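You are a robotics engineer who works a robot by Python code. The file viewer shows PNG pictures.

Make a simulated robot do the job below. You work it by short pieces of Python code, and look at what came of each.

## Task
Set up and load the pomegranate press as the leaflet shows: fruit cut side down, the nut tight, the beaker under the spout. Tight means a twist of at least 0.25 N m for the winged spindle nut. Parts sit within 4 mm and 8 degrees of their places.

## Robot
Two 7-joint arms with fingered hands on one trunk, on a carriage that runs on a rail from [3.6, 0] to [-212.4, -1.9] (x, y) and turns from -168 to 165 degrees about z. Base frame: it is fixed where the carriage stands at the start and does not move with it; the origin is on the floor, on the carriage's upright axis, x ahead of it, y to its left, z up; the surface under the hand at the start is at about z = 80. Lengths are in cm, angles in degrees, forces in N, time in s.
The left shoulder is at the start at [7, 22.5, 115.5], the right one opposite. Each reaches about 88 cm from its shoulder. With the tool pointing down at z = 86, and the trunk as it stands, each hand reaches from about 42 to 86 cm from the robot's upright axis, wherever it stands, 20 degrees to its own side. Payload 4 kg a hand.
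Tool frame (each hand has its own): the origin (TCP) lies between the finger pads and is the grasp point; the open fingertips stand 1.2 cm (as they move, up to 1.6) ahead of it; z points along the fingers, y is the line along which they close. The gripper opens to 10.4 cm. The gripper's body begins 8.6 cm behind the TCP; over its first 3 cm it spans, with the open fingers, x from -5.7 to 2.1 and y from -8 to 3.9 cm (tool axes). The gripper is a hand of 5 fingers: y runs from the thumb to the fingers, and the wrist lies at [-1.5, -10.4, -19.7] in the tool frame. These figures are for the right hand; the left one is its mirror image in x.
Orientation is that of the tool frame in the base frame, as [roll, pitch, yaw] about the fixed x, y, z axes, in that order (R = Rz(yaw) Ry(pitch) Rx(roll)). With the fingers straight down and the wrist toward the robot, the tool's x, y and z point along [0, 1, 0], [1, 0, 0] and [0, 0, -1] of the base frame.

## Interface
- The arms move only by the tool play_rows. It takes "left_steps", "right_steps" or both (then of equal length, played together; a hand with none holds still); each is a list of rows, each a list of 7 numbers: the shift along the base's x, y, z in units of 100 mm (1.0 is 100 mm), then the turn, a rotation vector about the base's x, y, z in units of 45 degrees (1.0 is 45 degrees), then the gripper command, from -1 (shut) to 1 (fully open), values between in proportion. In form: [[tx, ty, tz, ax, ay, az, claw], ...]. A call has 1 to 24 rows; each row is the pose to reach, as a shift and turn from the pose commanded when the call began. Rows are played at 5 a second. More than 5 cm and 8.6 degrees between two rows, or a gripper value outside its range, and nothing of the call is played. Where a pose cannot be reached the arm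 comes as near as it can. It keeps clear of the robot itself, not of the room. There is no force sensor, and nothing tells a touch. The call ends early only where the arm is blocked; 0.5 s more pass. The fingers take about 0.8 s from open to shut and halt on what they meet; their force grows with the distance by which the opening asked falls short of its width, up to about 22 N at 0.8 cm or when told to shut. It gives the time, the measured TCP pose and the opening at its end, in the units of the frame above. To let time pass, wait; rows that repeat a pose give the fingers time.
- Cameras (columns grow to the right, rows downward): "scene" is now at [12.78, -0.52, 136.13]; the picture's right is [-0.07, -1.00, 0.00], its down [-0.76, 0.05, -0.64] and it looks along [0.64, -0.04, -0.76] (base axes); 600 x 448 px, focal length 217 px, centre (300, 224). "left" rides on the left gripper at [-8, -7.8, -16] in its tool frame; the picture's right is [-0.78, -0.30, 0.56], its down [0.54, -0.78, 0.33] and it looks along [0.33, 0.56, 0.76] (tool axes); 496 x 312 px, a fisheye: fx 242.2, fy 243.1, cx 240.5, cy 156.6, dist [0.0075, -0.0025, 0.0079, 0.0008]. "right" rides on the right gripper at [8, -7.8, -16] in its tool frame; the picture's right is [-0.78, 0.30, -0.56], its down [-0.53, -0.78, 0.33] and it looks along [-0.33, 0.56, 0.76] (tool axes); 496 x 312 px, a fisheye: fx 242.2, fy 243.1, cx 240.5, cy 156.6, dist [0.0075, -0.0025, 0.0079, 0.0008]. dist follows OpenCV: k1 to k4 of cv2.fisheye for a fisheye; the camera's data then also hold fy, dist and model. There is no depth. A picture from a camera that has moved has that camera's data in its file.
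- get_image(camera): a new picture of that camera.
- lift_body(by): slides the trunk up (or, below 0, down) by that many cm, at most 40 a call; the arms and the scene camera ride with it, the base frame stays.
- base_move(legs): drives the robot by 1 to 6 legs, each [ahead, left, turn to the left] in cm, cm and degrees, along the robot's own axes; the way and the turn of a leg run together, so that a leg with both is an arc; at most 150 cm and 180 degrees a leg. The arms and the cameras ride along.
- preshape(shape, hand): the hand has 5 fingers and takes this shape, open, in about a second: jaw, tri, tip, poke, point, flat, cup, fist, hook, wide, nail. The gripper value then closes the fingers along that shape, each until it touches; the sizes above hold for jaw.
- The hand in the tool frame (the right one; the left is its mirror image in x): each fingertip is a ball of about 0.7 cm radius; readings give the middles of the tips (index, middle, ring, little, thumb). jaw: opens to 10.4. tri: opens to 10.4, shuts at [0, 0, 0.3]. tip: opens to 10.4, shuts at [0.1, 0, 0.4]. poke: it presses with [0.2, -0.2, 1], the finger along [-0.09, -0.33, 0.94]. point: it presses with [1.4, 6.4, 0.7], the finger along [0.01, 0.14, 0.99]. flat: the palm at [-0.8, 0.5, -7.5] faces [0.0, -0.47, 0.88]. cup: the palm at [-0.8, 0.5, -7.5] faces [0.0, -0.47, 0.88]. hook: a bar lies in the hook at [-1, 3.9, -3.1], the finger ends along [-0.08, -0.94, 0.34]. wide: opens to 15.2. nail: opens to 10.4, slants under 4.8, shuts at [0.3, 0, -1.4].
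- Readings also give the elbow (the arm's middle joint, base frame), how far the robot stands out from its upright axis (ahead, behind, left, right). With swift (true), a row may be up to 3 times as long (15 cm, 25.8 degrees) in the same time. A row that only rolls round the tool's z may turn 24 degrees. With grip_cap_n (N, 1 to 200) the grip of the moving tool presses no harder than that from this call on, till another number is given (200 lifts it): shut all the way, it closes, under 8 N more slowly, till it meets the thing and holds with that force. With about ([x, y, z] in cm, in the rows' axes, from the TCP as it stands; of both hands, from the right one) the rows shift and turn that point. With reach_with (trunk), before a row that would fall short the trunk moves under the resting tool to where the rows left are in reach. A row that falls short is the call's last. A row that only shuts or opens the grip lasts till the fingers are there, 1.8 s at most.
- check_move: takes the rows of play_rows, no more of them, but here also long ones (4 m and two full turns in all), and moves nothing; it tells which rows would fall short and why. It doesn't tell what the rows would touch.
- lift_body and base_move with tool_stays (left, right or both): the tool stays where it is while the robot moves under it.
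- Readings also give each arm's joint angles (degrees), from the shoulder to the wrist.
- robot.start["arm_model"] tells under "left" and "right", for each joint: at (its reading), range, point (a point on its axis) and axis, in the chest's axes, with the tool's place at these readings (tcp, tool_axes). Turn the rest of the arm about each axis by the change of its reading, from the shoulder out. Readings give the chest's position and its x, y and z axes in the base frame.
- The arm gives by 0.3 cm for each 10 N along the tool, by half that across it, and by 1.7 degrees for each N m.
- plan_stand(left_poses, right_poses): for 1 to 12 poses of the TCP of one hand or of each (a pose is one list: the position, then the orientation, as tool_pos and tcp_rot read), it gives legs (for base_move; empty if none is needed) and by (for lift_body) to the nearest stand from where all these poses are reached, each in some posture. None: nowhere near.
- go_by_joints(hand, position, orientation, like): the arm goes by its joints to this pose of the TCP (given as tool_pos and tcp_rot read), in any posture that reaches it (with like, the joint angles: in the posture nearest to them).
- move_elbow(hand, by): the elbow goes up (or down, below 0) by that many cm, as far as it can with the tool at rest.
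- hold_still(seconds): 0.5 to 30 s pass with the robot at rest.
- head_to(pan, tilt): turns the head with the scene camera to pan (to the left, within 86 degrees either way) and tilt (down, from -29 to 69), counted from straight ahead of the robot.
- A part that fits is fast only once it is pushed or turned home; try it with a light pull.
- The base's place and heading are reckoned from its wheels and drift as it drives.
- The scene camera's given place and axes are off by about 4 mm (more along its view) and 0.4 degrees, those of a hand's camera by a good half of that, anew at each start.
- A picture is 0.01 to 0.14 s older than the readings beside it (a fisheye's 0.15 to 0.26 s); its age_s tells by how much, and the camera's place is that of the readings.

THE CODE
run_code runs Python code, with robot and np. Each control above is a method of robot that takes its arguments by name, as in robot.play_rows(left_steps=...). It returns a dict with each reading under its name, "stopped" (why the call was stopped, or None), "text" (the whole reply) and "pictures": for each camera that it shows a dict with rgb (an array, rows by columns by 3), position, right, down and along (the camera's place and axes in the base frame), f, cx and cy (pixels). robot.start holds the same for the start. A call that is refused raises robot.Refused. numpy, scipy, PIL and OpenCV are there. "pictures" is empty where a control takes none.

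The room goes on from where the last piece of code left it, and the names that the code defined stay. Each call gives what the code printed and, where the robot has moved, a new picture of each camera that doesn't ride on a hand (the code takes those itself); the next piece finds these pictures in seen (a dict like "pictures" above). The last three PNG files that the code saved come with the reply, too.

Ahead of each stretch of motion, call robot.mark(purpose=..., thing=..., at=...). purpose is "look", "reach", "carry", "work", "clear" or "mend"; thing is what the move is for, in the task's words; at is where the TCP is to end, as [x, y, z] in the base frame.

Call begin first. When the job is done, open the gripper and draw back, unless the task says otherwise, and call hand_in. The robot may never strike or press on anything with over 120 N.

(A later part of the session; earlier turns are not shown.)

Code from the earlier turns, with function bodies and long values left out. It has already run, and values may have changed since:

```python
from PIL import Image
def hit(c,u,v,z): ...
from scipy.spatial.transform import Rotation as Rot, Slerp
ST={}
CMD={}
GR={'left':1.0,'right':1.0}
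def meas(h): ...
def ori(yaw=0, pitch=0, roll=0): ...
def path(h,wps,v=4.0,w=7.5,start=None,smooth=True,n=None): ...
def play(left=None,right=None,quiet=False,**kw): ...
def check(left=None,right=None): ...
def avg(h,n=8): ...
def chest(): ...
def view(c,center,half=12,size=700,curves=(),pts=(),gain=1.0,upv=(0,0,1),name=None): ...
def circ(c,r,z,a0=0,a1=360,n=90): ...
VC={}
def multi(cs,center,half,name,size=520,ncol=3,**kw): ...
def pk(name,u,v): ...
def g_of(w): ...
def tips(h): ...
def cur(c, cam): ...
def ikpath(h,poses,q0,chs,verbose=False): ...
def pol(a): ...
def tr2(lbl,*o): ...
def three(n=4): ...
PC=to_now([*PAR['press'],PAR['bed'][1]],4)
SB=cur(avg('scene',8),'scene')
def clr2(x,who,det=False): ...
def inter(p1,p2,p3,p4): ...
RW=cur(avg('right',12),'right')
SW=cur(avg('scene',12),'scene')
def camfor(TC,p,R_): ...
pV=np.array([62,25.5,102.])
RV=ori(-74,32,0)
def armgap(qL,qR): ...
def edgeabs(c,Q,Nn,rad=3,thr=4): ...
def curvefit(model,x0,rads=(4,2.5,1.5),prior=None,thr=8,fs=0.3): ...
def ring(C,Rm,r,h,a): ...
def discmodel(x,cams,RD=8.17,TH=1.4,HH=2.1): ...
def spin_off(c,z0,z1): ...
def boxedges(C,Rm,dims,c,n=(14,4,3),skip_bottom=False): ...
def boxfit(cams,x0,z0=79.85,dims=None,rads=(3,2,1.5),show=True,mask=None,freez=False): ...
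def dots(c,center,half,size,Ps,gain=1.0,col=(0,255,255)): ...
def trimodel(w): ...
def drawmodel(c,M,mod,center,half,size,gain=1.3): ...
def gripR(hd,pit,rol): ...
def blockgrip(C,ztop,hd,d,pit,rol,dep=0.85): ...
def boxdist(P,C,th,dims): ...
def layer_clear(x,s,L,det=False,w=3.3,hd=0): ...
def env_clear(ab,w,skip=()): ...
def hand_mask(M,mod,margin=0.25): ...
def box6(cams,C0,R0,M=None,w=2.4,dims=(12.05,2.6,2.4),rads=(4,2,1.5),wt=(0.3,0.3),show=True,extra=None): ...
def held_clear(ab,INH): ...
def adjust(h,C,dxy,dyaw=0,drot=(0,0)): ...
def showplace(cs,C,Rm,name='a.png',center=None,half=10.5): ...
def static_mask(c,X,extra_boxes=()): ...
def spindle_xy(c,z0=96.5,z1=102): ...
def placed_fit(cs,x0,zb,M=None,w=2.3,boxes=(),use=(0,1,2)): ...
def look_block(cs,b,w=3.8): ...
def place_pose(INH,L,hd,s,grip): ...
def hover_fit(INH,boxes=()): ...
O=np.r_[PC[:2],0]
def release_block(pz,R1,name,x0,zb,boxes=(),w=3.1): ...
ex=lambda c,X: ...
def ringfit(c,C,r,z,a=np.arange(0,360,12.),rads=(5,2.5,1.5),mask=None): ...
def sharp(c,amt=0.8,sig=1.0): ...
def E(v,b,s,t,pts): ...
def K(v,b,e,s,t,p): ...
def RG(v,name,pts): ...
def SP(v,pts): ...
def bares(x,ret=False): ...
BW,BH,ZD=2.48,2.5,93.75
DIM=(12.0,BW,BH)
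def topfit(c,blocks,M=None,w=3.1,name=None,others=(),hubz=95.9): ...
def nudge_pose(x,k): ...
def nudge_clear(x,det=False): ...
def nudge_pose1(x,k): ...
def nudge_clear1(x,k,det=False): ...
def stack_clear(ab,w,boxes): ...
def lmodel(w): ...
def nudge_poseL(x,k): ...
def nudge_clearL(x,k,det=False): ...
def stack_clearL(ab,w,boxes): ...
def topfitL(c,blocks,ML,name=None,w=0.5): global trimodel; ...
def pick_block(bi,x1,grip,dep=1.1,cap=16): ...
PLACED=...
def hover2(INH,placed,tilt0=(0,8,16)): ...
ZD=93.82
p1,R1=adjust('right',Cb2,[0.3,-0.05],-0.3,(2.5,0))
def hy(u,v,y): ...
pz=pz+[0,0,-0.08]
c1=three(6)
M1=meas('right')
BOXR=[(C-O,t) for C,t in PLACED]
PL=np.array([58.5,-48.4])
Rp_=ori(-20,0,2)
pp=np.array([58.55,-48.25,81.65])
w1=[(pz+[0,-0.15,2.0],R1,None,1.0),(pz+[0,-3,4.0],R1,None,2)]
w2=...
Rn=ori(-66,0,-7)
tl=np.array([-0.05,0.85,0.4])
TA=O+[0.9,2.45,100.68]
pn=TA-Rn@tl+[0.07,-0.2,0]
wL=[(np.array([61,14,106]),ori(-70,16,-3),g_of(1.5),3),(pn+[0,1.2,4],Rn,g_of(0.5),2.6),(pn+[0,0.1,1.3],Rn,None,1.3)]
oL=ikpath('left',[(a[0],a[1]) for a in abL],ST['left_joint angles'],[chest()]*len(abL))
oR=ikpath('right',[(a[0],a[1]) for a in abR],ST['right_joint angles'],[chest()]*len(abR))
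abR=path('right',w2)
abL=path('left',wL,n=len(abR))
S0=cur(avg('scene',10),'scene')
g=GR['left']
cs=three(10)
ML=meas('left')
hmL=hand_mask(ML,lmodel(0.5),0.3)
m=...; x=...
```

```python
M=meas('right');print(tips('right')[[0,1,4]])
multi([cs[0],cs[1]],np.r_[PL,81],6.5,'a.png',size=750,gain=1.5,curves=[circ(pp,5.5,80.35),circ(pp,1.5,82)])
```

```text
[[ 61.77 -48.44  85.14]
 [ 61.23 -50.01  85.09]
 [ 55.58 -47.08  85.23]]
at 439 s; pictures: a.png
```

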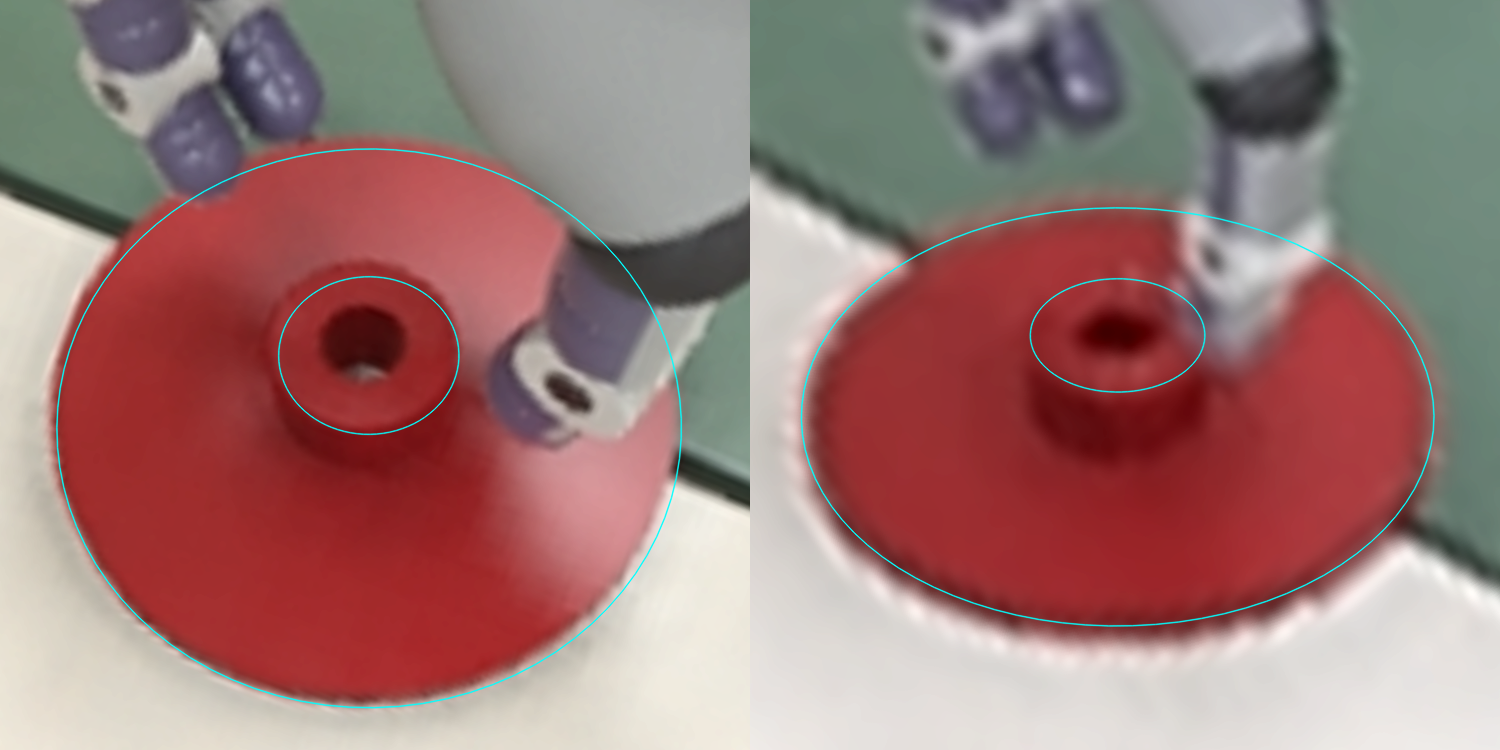

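```python
HP=tr2('plate hub',pk('a.png',363,341),pk('a.png',1117,331));va=VC['a.png'][0]
print(hit(va,363,341,82.0),hit(va,363,341,82.15),[round(float(np.linalg.norm(hit(va,363,468,z)[:2]-HP[:2])),2) for z in (80.3,80.45,80.6)],[round(float(np.linalg.norm(hit(va,363,703,z)[:2]-HP[:2])),2) for z in (79.85,80.3,80.45,80.6)])
h1=hit(va,363,341,82.05)
e=M[0]-CMD['right'][0]
pp=np.r_[h1[:2]-0.7*e[:2]-0.12*pol(-20)[:2],81.68]
wL=[(pn+[0,0,0.9],Rn,None,0.9),(pn+[0,1.5,3.8],Rn,None,2.0),(np.array([61,14,106]),ori(-70,16,-3),None,3.2),(pV,RV,g_of(3),3.5)]
robot.mark(purpose='reach',thing='red plate',at=[float(v) for v in pp])
abL=path('left',wL);abR=path('right',[(pp+[0,0,1.4],Rp_,None,1.2),(pp,Rp_,None,0.5)])
print(len(abL),len(abR),stack_clearL(abL,0.5,BOXR))
play(left=abL,right=abR)
print(tips('right')[[0,1,4]])
c1=cur(avg('right',3),'right')
play(right=[(pp,Rp_,-1)]*8,grip_cap_n=14,quiet=True);print(ST['time'],ST['right_gripper_width'],tips('right')[[0,1,4]])
c2=cur(avg('right',3),'right')
multi([c1,c2],h1,6,'a.png',size=650,gain=1.5,curves=[circ(h1,1.55,82.05)])
```

```text
plate hub [ 58.79 -48.52  81.77] 0.0
[ 58.73 -48.41  82.  ] [ 58.69 -48.33  82.15] [1.69, 1.76, 1.82] [5.65, 5.77, 5.81, 5.85]
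9 5 [[ 5.3  5.9  6.7  6.5  7.1  7.6  8.7 10.6 13.1]
 [ 0.6  1.   2.2  5.3  8.5 11.5 14.7 17.9 21.2]
 [ 0.3  1.2  2.6  3.2  5.1  7.2  9.7 12.5 15.5]]
TEXT: ["left joints allow a turn about the tool's z of: [120.0, -40.0]", "right joints allow a turn about the tool's z of: [170.0, -20.0]"]
left t 441.6 pos [ 61.73  25.43 102.02] err [-0.27 -0.07  0.02] rot err 0.4 w 2.6 J [75.9, 63.8, -74.5, 81.8, 147.7, -59.8, -74.4] elb [26.86, 52.11, 112.29]
right t 441.6 pos [ 58.68 -48.29  81.92] err [0.08 0.12 0.24] rot err 0.6 w 4.73 J [96.2, 74.5, -123.2, 95.8, -128.9, 38.2, -113.3] elb [20.92, -54.97, 115.86]
[[ 61.89 -48.57  81.54]
 [ 61.23 -50.02  81.49]
 [ 55.78 -47.07  81.53]]
TEXT: ["right joints allow a turn about the tool's z of: [170.0, -20.0]"]
443.7 2.55 [[ 60.88 -48.02  81.46]
 [ 60.2  -49.72  81.48]
 [ 56.91 -47.46  81.54]]
at 444 s; pictures: scene, a.png
```

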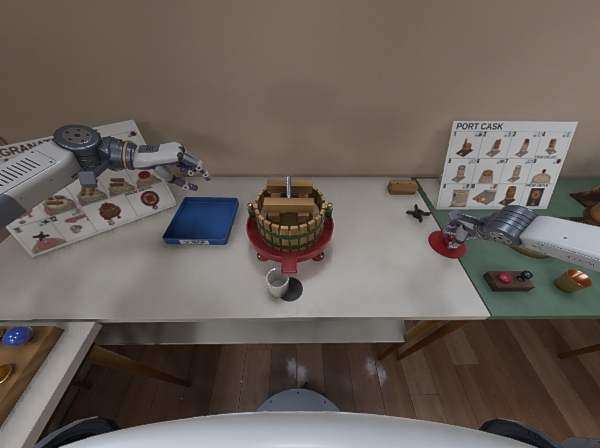

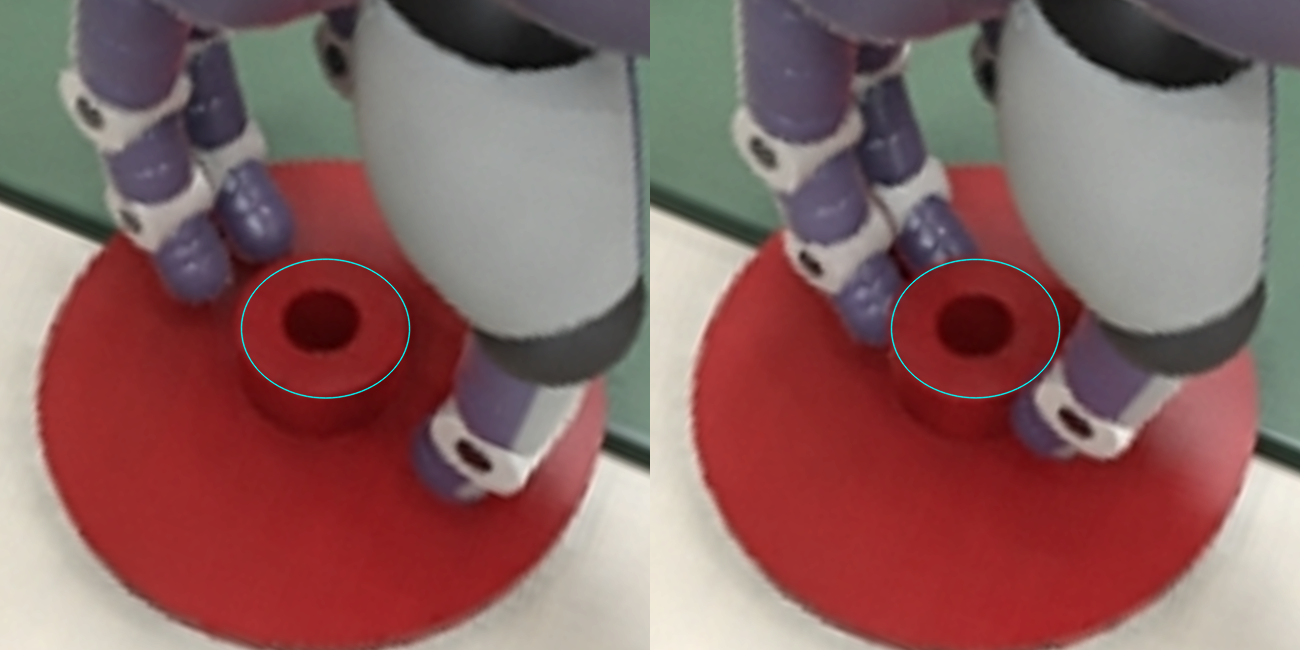

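```python
robot.mark(purpose='carry',thing='red plate',at=[59.0,2.3,103.2])
play(right=path('right',[(pp+[0,0,0.9],None,-1,0.45),(pp+[0,0,2.2],None,-1,0.8)]))
M=meas('right');print(((tips('right')-M[0])@M[1])[[0,1,4]])
cs=three(4)
multi([c2,cs[0],cs[1]],M[0]-[0,0,1.5],7,'a.png',size=600,gain=1.4,curves=[circ(h1,5.55,M[0][2]-1.5)])
```

```text
TEXT: ["right joints allow a turn about the tool's z of: [180.0, -20.0]"]
right t 445.4 pos [ 58.56 -48.23  83.66] err [-0.04  0.18 -0.22] rot err 0.2 w 2.52 J [98.5, 75.9, -122.0, 97.4, -126.0, 41.1, -116.7] elb [19.85, -55.27, 116.24]
[[ 0.87  2.09  0.44]
 [-0.96  1.98  0.39]
 [-0.03 -1.78  0.34]]
at 445 s; pictures: scene, a.png
```

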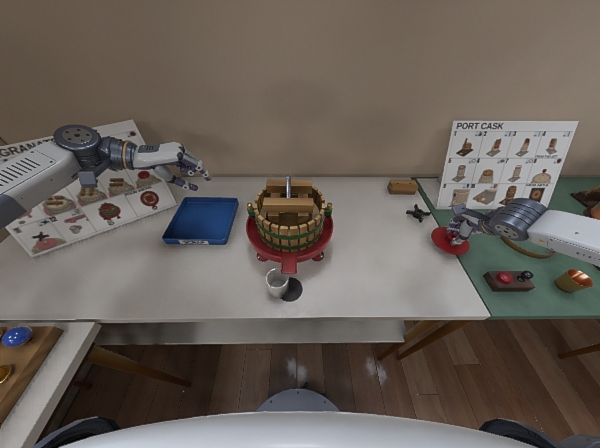

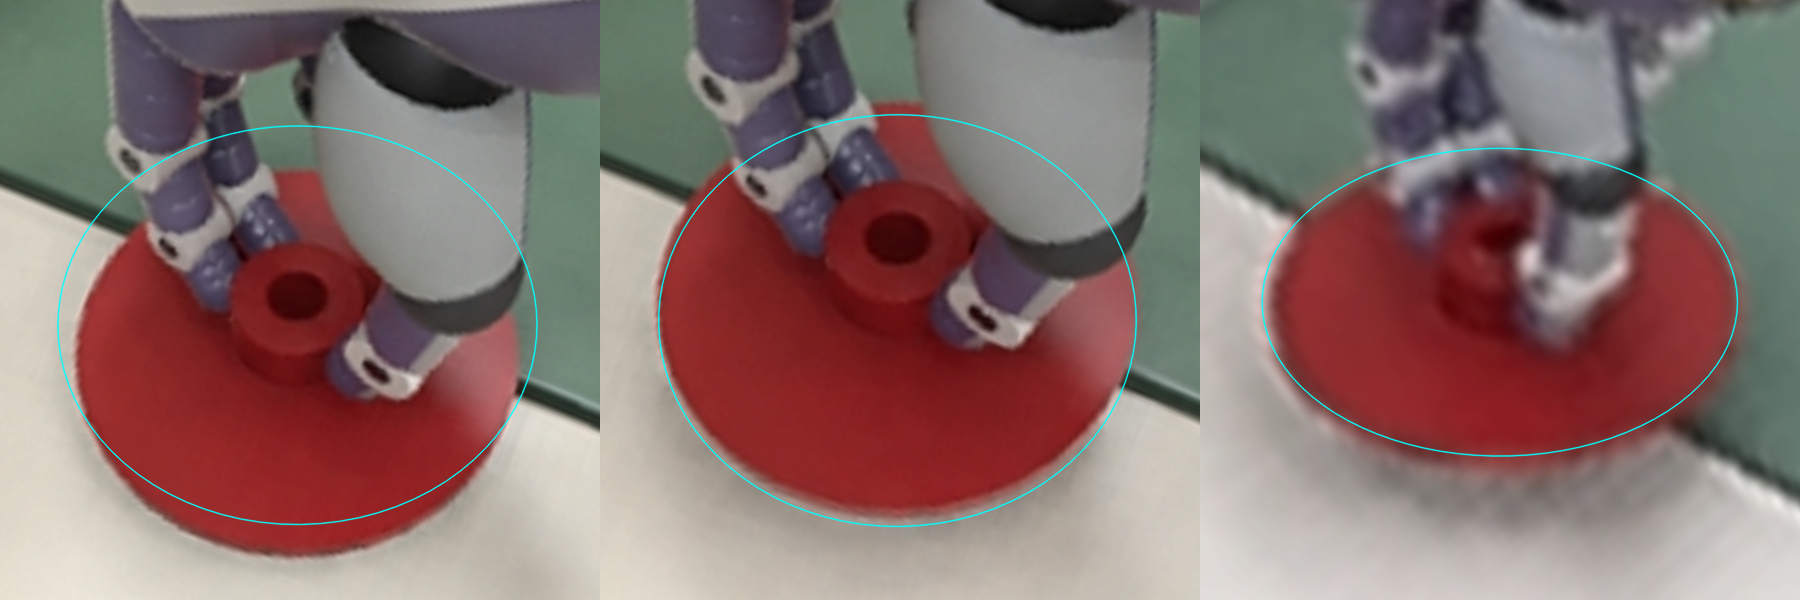

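```python
Rq=ori(-5,0,2);pS=np.r_[PC[:2]-0.2*pol(-5)[:2]+[-0.05,-0.1],109.5]
w2=[(pp+[0,0.5,6],Rp_,-1,2),(np.r_[58.6,-35,100],ori(-15,0,2),-1,3.3),(np.r_[58.7,-13,109.5],ori(-7,0,2),-1,3.3),(pS+[0,-2.5,0.8],Rq,-1,2.6),(pS+[0,-0.5,0.2],Rq,-1,1.2),(pS,Rq,-1,0.5)]
ab=path('right',w2);r=check(right=ab+[(pS-[0,0,6.2],Rq,-1)])
assert 'every row is in reach' in r['text']
play(right=ab)
cs=three(10);M=meas('right');print(((tips('right')-M[0])@M[1])[[0,1,4]])
def platemodel(x,cams,RD=5.55,TH=0.5):
    C=x[:3];Rm=Rot.from_rotvec([x[3],x[4],0]).as_matrix();out=[]
    for c in cams:
        v=Rm.T@(c['position']-C);az=np.degrees(np.arctan2(v[1],v[0]));el=np.degrees(np.arctan2(v[2],np.hypot(*v[:2])))
        if el>15:
            out.append((c,*ring(C,Rm,RD,0,az+np.r_[np.arange(90,141,5.),np.arange(220,271,5.)])));out.append((c,*ring(C,Rm,RD,-TH,az+np.arange(-85,86,5.))))
        else:
            out.append((c,*ring(C,Rm,RD,-TH,az+np.arange(-70,71,7.))))
            d=np.degrees(np.arccos(RD/np.hypot(*v[:2])))
            for s_ in(-1,1):
                P=np.vstack([ring(C,Rm,RD,-TH*k,np.array([az+s_*d]))[0] for k in np.linspace(.35,.65,6)]);out.append((c,P,np.tile(Rm[:,2],(6,1))))
    return out
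x,e_,n_=curvefit(lambda x:platemodel(x,cs[1:]),np.r_[M[0][:2]+[0.2,0.05],M[0][2]-1.5,0,0]);print(x[:3]-O,np.degrees(x[3:]),e_,n_)
print(spin_off(cs[1],102,104.5),spin_off(cs[2],102,105.5))
Image.fromarray(np.hstack([dots(c,x[:3]-[0,0,1],7,620,[P for _,P,_ in platemodel(x,[c])]+[circ(PC,0.5,106.25,n=10)],gain=1.3) for c in cs])).save('a.png')
```

```text
24 rows: every row is in reach
right fingertips at the last pose, as now bent (base frame): [[60.9, 3.0, 102.9], [60.6, 1.2, 102.8], [58.0, -0.4, 109.6], [57.9, -1.6, 110.1], [56.9, 2.5, 102.9]]
TEXT: ["right joints allow a turn about the tool's z of: [100.0, -60.0]"]
right t 450.5 pos [ 58.8    2.41 109.61] err [0.04 0.17 0.11] rot err 0.2 w 2.51 J [116.6, 15.5, -98.9, 97.1, -101.6, 81.1, -91.6] elb [39.89, -29.94, 130.87]
[[ 0.87  2.09  0.44]
 [-0.91  1.89  0.3 ]
 [-0.03 -1.78  0.34]]
[ -0.08  -0.11 107.98] [1.32 0.65] 0.21517623291952206 90
(array([0.09, 0.45]), array([-0.05,  1.  ,  0.  ])) (array([-0.13,  0.52]), array([0.97, 0.25, 0.  ]))
at 450 s; pictures: scene, a.png
```

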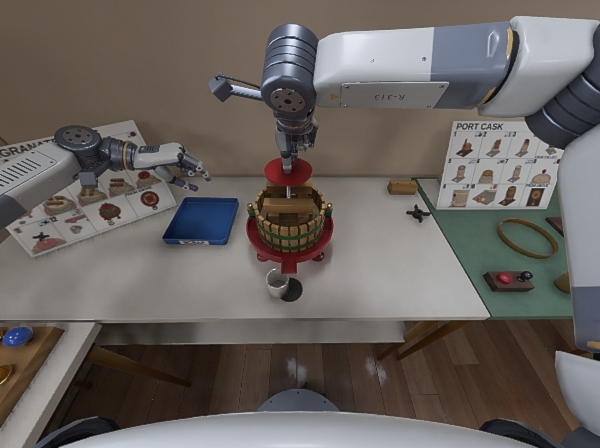

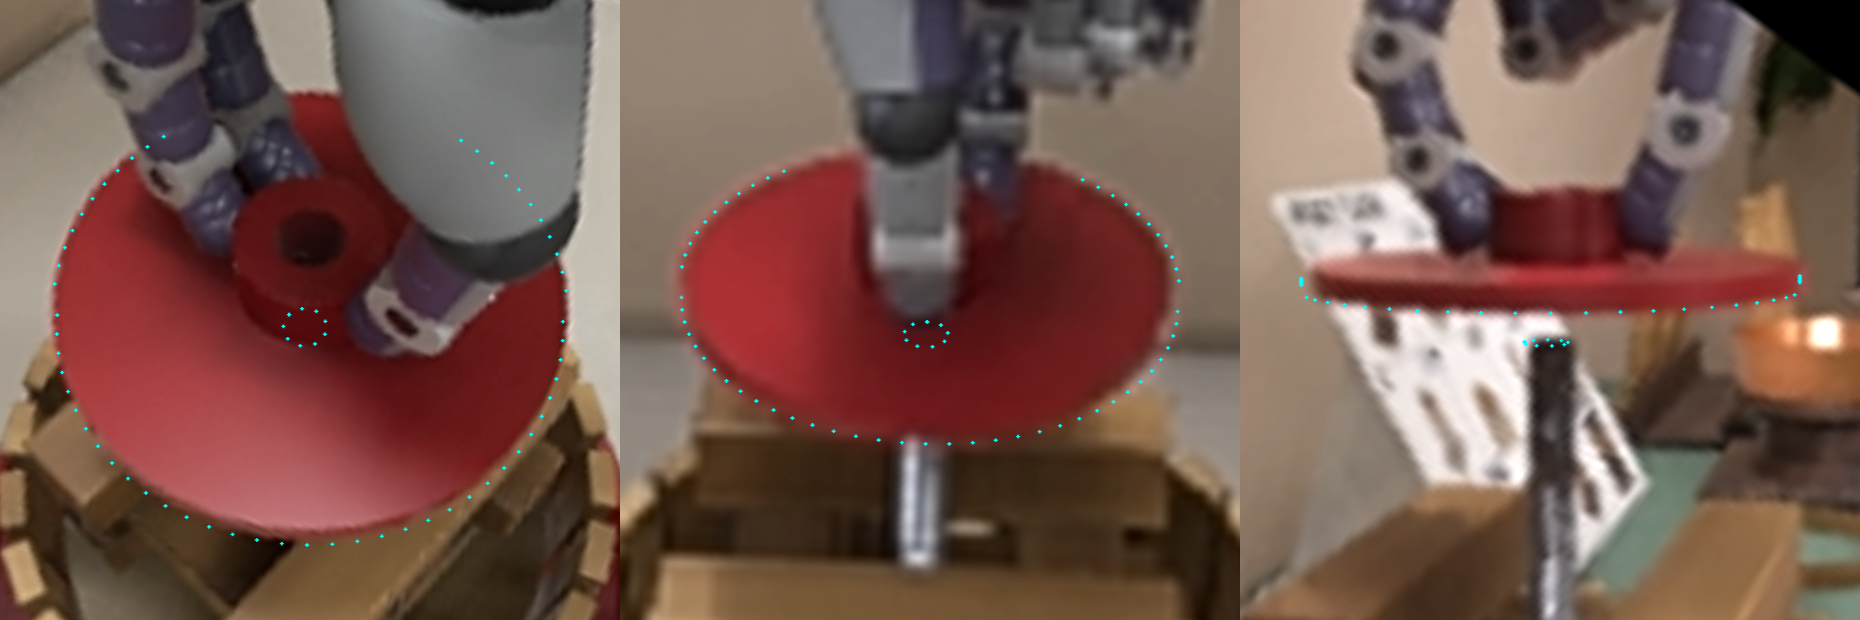

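```python
import inspect
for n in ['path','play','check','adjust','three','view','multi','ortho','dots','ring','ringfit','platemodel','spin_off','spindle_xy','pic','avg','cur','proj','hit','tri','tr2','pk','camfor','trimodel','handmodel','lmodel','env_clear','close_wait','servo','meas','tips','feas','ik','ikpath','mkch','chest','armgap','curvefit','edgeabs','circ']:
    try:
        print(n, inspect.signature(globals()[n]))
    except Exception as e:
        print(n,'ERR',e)
print(CMD, GR)
print(meas('right'), meas('left'))
```

```text
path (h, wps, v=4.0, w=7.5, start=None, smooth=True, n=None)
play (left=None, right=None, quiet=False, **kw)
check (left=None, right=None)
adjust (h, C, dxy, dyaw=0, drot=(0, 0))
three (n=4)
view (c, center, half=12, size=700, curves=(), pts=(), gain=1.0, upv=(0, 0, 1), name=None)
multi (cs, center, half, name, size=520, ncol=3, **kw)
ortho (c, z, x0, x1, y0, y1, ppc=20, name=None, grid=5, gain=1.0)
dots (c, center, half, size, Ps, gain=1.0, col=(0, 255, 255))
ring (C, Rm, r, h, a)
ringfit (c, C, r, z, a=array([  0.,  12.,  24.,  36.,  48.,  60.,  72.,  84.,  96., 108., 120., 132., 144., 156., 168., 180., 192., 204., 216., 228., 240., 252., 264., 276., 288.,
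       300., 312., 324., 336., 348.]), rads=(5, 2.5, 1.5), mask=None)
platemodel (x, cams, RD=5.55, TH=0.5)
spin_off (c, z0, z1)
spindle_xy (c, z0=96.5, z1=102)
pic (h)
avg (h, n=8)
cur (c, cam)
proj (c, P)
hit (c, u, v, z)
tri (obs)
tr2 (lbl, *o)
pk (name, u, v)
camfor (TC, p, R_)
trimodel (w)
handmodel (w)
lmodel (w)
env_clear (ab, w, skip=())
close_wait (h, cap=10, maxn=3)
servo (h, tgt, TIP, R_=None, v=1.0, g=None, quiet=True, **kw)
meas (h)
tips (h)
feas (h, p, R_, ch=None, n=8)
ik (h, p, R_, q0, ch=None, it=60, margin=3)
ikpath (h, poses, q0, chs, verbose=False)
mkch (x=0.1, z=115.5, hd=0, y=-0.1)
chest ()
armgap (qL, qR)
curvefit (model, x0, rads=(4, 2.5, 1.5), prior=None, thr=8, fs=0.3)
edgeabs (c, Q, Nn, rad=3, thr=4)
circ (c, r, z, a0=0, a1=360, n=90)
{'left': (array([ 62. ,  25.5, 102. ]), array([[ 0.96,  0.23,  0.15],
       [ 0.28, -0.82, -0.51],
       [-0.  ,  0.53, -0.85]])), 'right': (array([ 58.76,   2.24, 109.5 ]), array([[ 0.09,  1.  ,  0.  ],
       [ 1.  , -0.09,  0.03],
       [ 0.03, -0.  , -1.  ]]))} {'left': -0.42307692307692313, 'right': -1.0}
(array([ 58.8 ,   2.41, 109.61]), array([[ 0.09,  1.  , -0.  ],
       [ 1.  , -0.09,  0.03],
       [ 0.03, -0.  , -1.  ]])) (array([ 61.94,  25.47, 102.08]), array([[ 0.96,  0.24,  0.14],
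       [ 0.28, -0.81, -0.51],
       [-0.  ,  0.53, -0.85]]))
at 450 s; pictures: none, as the robot has not moved
```

```python
cs=three(6)
print([type(c) for c in cs], cs[0].keys())
Cc=np.array([PC[0],PC[1],107.0])
multi(cs,Cc,8,'a.png',size=600,ncol=3,pts=[np.array([PC[0],PC[1],106.25])])
```

```text
[<class 'dict'>, <class 'dict'>, <class 'dict'>] dict_keys(['position', 'right', 'down', 'along', 'f', 'cx', 'cy', 'fy', 'dist', 'model', 'age_s', 'rgb'])
at 450 s; pictures: a.png
```

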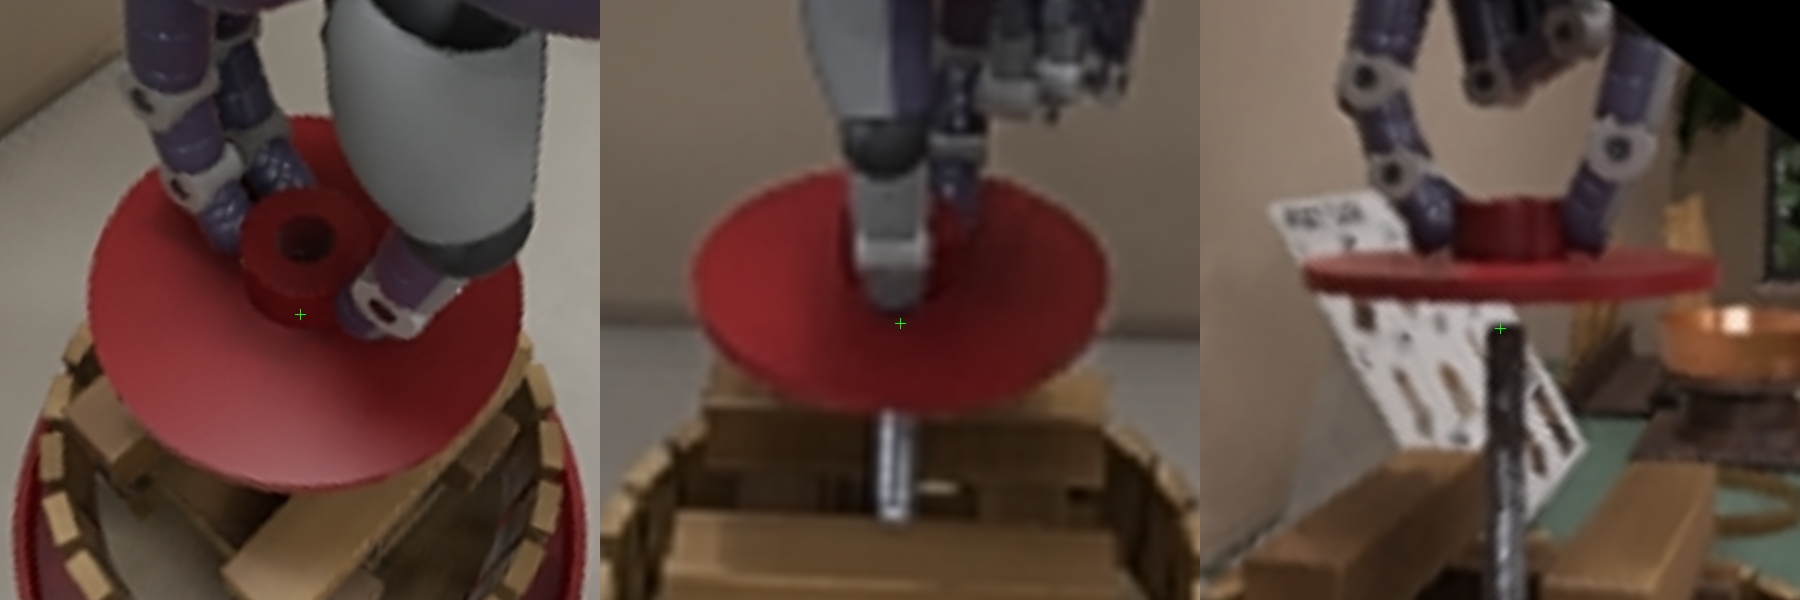

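```python
robot.mark(purpose='carry',thing='red plate',at=[58.9,2.35,103.4])
p0,Rq=CMD['right']
pS2=p0+np.array([0.12,0.09,-0.9])
rows=path('right',[(pS2,Rq,-1)],v=0.35)
print(len(rows))
play(right=rows,grip_cap_n=14)
cs=three(6)
multi(cs,np.array([PC[0],PC[1],106.5]),7,'a.png',size=600,ncol=3,pts=[np.array([PC[0],PC[1],106.25])])
```

```text
3
TEXT: ["right joints allow a turn about the tool's z of: [100.0, -60.0]"]
right t 451.5 pos [ 58.85   2.56 108.6 ] err [-0.03  0.23  0.  ] rot err 0.2 w 2.52 J [115.9, 15.3, -99.4, 97.6, -102.6, 80.6, -90.7] elb [40.09, -29.95, 130.19]
at 451 s; pictures: scene, a.png
```

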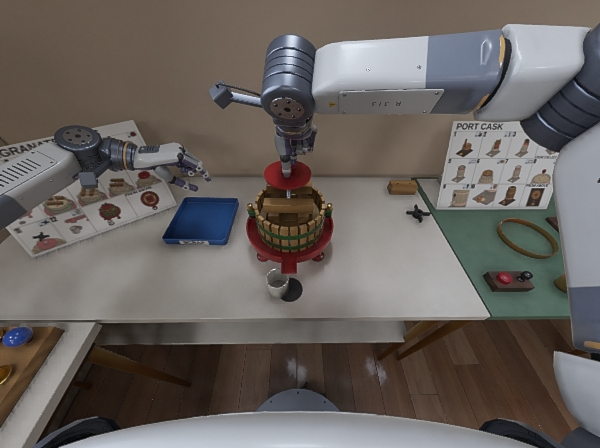

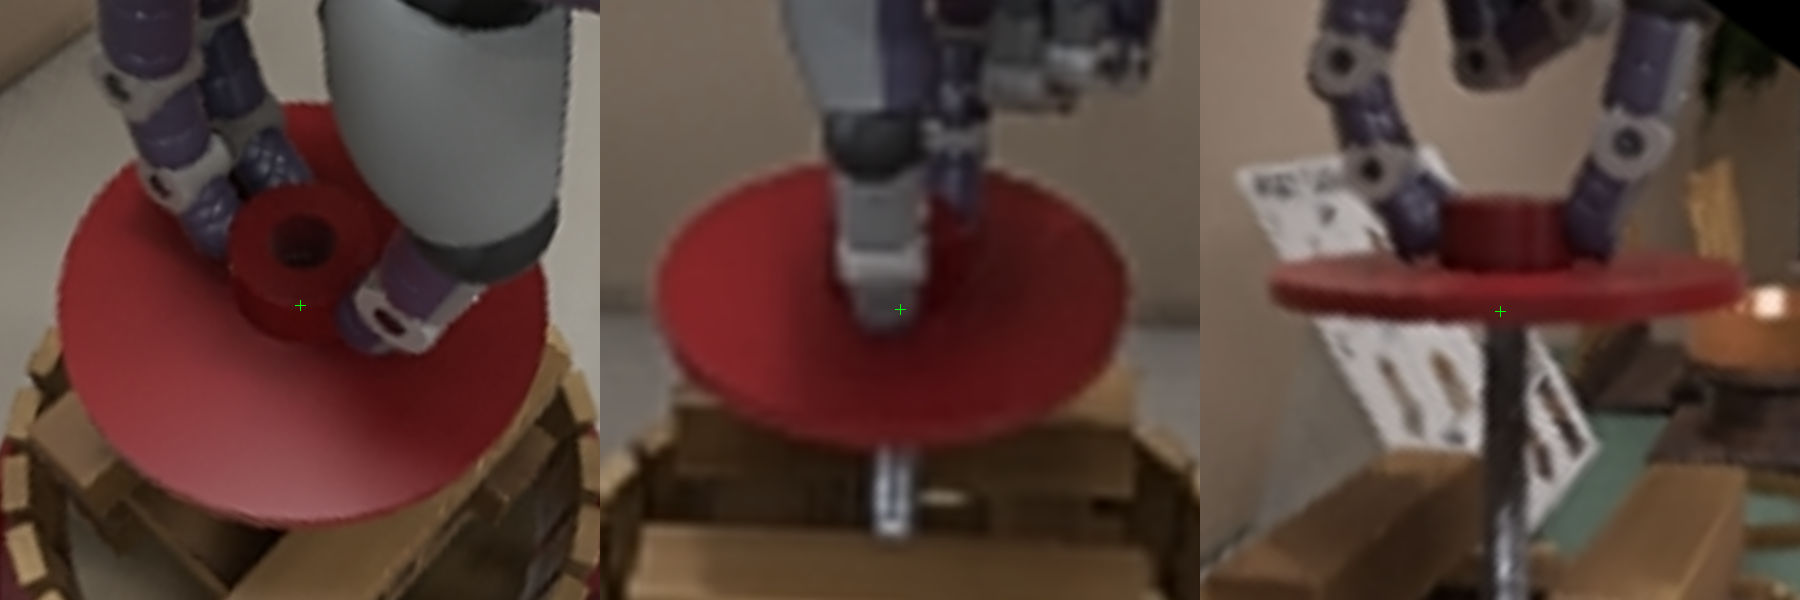

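```python
p0,Rq=CMD['right']
pS3=p0+np.array([0.02,-0.03,-1.3])
rows=path('right',[(pS3,Rq,-1)],v=0.35)
play(right=rows,grip_cap_n=14)
cs=three(6)
multi(cs,np.array([PC[0],PC[1],106.0]),7,'a.png',size=600,ncol=3,pts=[np.array([PC[0],PC[1],106.25])])
```

```text
TEXT: ["right joints allow a turn about the tool's z of: [100.0, -60.0]"]
right t 452.6 pos [ 58.85   2.29 107.24] err [-0.05 -0.01 -0.06] rot err 0.2 w 2.52 J [115.6, 15.3, -101.0, 98.5, -103.3, 79.3, -89.4] elb [40.41, -29.92, 129.94]
at 453 s; pictures: scene, a.png
```

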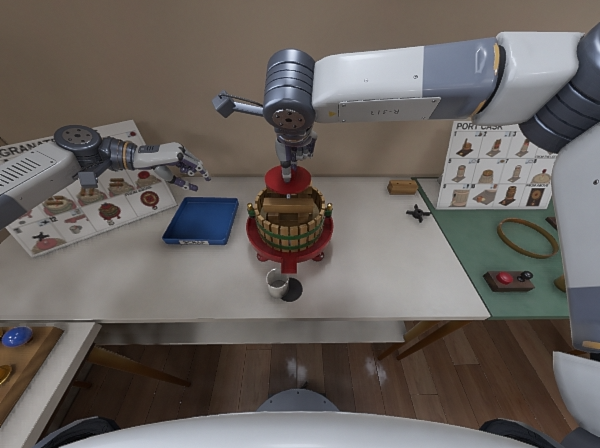

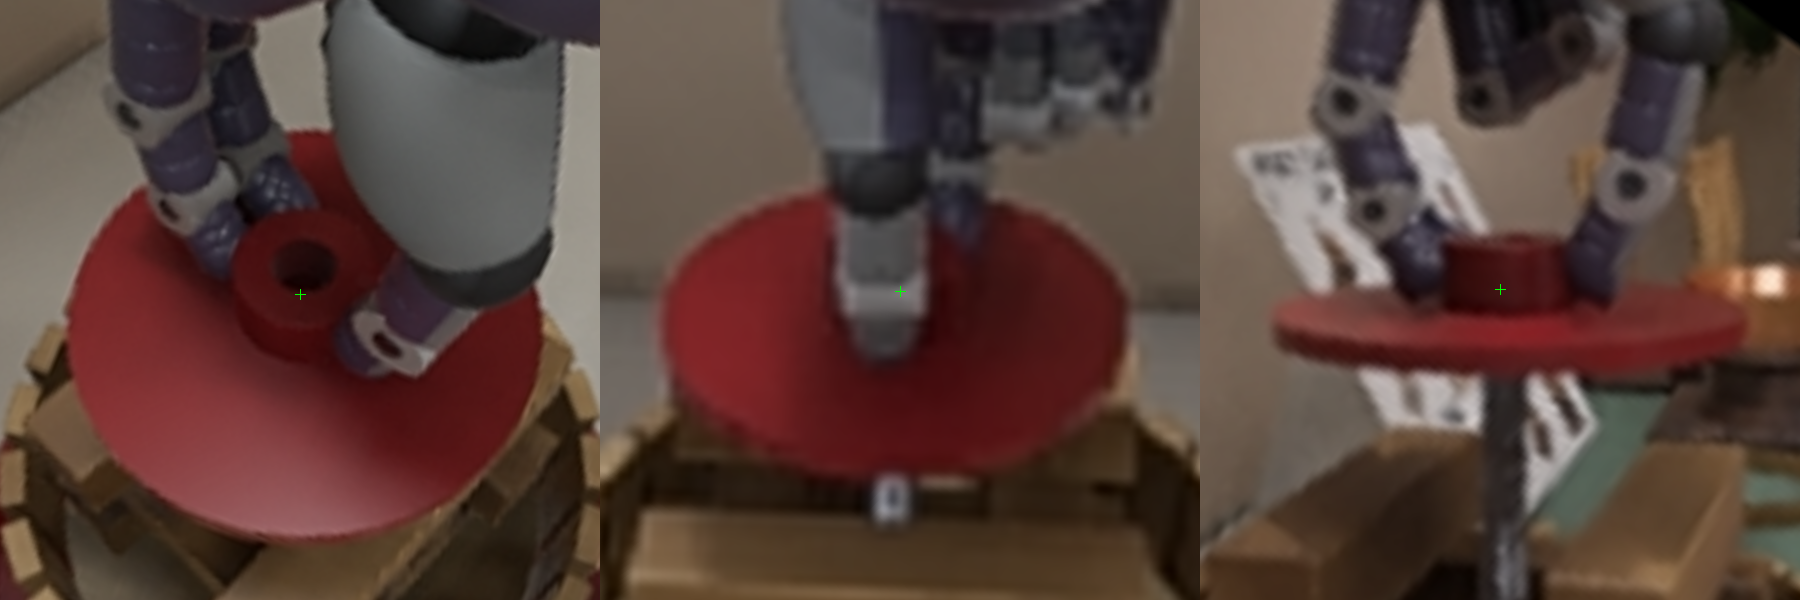

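```python
p0,Rq=CMD['right']
pS4=p0+np.array([0.03,0.05,0]); pS4[2]=103.5
rows=path('right',[(pS4+[0,0,0.5],Rq,-1,0.8),(pS4,Rq,-1,0.25)],v=0.8)
print(len(rows))
play(right=rows,grip_cap_n=14)
cs=three(6)
multi(cs,np.array([PC[0],PC[1],103.0]),7,'a.png',size=600,ncol=3,pts=[np.array([PC[0],PC[1],106.25])],curves=[circ(PC[:2],5.5,101.32)])
```

```text
7
TEXT: ["right joints allow a turn about the tool's z of: [120.0, -60.0]"]
right t 454.3 pos [ 58.79   2.36 103.47] err [-0.14  0.01 -0.03] rot err 0.1 w 2.52 J [112.5, 15.1, -103.5, 100.3, -107.4, 77.3, -86.1] elb [41.02, -29.82, 128.46]
at 454 s; pictures: scene, a.png
```

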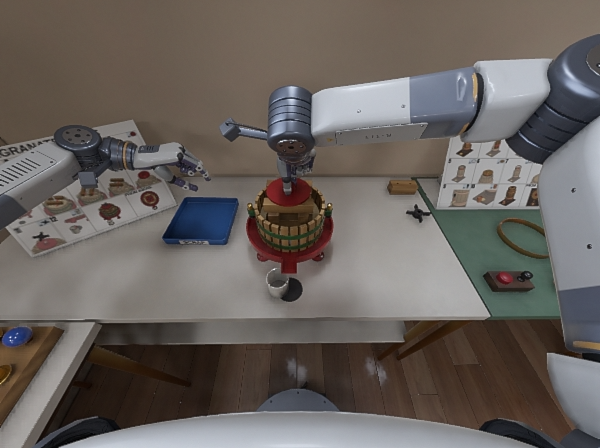

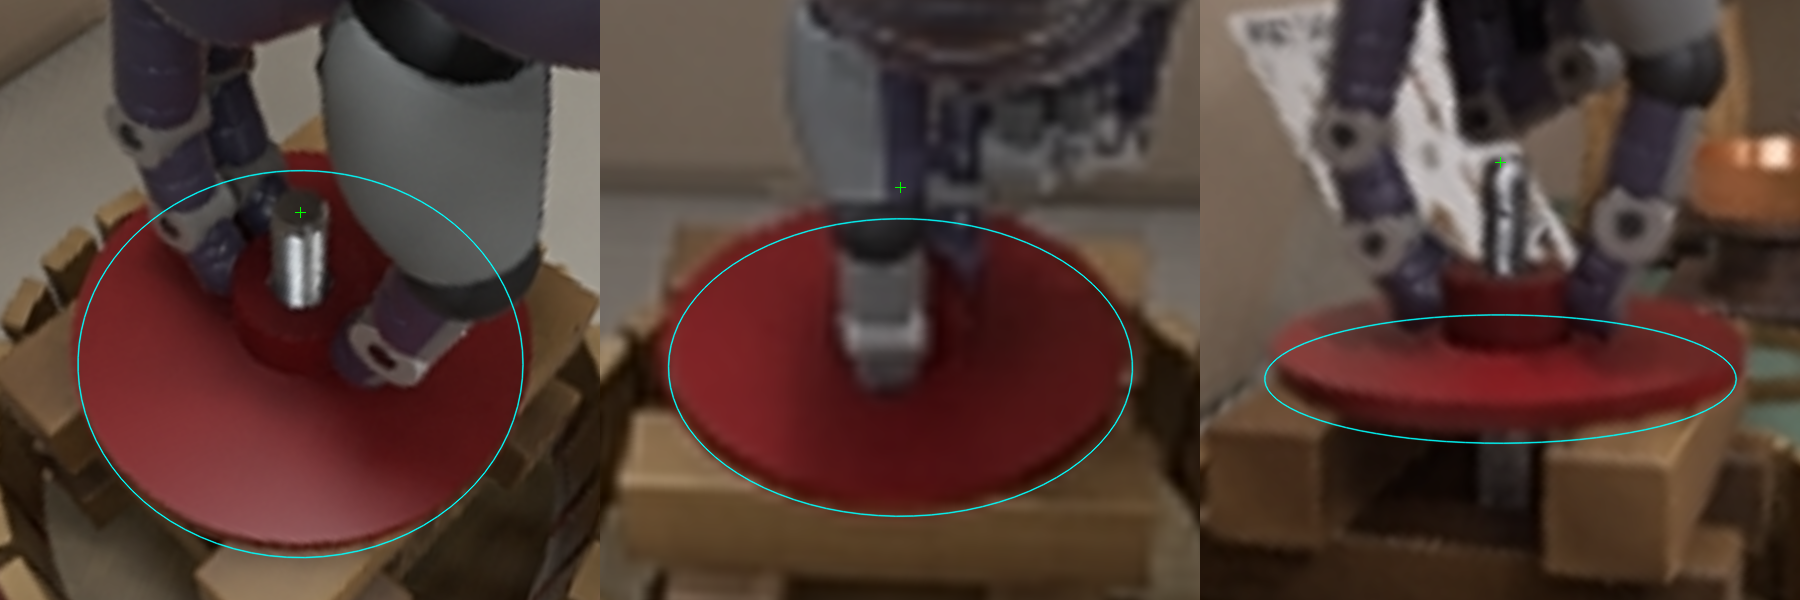

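```python
print(type(RW), type(SW), type(SB))
sc=avg('scene',10)
NC=np.array([71.4,-43.5,81.0])
L=[sc]
for c in [RW]:
    if isinstance(c,dict): L.append(c)
    else: L+=list(c)
print([c['position'] for c in L])
multi(L,NC,7,'a.png',size=600,ncol=3,gain=1.6)
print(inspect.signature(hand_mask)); print(trimodel(3.0)); print(tips('right'))
```

```text
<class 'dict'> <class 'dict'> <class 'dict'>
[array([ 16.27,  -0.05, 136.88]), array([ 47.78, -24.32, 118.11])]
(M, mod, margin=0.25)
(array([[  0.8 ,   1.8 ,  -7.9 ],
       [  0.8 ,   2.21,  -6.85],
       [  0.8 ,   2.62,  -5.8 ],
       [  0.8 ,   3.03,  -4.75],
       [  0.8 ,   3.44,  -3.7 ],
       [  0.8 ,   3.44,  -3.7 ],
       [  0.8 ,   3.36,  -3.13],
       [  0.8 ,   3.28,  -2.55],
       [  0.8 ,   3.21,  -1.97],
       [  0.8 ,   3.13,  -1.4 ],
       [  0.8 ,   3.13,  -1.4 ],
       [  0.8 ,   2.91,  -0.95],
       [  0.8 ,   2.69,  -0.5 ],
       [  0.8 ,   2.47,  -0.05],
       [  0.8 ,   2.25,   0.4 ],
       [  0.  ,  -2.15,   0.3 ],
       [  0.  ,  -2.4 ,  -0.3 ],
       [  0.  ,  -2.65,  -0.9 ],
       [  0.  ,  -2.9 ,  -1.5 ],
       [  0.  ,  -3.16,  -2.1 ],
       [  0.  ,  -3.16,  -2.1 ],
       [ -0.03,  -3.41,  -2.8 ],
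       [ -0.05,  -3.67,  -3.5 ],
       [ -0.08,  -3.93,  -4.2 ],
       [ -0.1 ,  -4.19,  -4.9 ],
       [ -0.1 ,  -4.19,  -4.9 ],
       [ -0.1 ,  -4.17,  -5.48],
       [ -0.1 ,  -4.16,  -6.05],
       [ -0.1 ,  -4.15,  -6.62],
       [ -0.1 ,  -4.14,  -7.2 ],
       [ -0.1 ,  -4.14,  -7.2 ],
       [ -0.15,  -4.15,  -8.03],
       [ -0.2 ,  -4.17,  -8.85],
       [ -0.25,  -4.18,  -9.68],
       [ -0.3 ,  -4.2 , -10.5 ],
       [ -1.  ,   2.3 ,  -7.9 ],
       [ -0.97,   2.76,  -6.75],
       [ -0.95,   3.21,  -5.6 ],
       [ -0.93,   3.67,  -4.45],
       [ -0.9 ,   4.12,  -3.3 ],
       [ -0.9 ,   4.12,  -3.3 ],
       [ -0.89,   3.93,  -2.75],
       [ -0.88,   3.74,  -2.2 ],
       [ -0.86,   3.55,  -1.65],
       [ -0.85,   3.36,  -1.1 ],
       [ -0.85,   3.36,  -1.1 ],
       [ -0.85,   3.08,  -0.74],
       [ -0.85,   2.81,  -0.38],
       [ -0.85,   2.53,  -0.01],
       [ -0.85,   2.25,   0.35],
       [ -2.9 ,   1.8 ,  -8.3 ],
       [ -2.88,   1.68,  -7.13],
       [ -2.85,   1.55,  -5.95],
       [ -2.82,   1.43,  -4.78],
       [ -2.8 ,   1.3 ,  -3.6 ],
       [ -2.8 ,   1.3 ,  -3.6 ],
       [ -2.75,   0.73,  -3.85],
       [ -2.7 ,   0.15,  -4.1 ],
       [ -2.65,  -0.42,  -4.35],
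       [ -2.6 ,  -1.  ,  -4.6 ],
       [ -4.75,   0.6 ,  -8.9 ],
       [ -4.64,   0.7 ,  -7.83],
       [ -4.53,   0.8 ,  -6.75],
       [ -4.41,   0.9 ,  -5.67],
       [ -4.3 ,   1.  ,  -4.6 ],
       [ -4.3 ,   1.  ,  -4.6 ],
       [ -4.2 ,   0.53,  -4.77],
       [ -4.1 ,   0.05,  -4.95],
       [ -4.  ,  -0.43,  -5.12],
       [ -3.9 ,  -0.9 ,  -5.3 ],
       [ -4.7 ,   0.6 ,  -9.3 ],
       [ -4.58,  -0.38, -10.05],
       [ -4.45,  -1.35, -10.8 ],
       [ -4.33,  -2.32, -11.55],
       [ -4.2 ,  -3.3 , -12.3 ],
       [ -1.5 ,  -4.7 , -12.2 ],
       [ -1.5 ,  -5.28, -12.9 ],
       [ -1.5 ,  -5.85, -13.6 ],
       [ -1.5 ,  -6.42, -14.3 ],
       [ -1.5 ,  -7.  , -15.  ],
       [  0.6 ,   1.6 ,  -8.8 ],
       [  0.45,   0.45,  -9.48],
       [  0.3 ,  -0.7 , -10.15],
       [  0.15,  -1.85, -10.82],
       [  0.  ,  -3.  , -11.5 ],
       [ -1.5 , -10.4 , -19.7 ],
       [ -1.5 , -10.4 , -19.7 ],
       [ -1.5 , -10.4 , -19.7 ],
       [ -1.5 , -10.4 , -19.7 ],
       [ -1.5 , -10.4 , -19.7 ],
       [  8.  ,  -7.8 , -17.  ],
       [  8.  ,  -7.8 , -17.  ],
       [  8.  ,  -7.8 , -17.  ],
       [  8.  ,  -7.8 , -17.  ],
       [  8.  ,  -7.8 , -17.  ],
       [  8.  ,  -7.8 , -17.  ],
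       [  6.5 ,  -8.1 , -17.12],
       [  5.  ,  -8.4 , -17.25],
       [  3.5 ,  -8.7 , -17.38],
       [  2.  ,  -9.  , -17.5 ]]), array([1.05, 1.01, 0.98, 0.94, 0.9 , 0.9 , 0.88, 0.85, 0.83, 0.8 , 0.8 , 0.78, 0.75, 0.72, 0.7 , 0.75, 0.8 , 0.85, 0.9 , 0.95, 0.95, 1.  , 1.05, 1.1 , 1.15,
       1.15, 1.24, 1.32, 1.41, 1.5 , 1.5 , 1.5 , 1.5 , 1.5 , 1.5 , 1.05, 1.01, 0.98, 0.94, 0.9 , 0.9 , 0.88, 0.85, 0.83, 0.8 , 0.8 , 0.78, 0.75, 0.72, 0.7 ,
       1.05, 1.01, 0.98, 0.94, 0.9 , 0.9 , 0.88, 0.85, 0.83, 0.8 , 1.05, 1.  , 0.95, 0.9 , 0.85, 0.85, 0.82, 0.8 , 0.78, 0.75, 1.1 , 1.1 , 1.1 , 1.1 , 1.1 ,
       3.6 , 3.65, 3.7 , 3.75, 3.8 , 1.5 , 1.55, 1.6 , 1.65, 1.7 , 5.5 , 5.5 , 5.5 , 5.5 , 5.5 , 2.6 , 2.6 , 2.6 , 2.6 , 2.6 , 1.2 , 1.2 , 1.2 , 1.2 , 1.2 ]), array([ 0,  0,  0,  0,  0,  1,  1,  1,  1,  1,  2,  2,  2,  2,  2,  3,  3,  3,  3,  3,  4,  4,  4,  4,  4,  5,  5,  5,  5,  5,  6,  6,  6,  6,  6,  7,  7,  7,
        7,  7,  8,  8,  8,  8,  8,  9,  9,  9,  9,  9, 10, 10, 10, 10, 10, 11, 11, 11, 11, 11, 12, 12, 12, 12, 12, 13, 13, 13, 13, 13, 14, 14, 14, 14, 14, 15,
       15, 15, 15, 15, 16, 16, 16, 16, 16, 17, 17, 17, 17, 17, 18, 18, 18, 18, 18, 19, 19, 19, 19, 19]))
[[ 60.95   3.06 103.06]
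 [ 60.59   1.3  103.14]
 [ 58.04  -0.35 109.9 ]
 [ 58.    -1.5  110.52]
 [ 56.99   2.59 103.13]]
at 454 s; pictures: a.png
```

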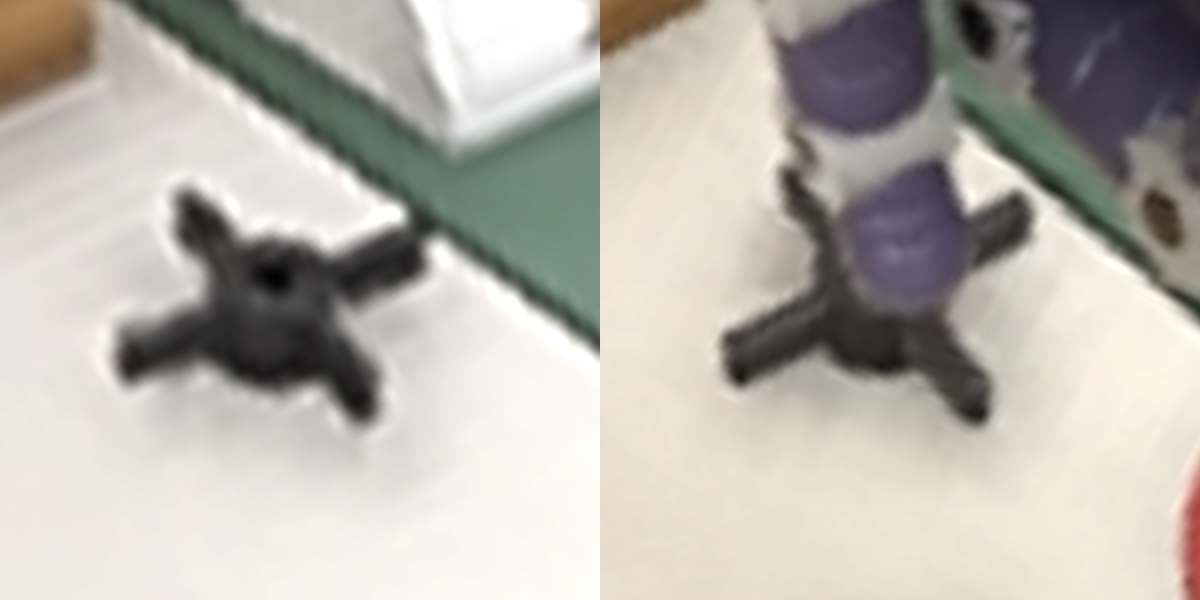

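```python
print(list(VC.keys())[-6:])
for n,(u,v) in dict(a=(186,192),b=(416,222),c=(365,385),d=(122,340),h=(271,272)).items():
    try: print(n, pk('a.png',u,v) if n=='a' else '')
    except Exception as e: print('ERR',e)
print(type(VC.get('a.png')))
import dis
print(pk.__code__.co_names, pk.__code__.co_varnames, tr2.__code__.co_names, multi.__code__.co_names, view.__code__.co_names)
```

```text
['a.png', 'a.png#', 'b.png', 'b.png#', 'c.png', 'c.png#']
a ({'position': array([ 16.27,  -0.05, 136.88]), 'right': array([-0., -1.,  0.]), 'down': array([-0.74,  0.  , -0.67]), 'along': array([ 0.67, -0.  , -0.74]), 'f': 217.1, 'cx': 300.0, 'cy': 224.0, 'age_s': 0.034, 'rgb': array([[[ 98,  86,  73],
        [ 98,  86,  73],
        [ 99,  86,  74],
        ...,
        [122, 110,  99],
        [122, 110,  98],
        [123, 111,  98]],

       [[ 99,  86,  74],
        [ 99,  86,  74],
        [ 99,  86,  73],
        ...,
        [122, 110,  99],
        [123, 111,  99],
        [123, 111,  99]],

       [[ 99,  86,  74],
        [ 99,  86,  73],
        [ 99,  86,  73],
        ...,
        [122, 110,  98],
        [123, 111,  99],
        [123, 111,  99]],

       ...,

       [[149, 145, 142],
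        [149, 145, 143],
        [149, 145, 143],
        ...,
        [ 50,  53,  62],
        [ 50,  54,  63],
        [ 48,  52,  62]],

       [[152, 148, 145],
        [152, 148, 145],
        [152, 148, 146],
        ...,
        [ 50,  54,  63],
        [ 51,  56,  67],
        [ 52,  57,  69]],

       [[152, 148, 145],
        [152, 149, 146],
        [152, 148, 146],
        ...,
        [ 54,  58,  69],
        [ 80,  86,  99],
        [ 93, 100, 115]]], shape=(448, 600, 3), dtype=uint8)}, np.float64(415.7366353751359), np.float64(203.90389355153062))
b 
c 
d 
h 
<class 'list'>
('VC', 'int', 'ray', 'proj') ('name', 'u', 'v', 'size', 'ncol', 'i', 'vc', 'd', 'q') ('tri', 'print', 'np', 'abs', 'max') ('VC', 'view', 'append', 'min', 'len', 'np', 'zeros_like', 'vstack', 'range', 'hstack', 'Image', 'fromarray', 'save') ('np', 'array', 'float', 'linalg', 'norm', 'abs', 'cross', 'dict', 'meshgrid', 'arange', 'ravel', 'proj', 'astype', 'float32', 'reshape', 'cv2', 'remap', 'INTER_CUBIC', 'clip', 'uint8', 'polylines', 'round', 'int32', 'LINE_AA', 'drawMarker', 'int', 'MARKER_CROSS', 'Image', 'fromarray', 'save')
at 454 s; pictures: none, as the robot has not moved
```

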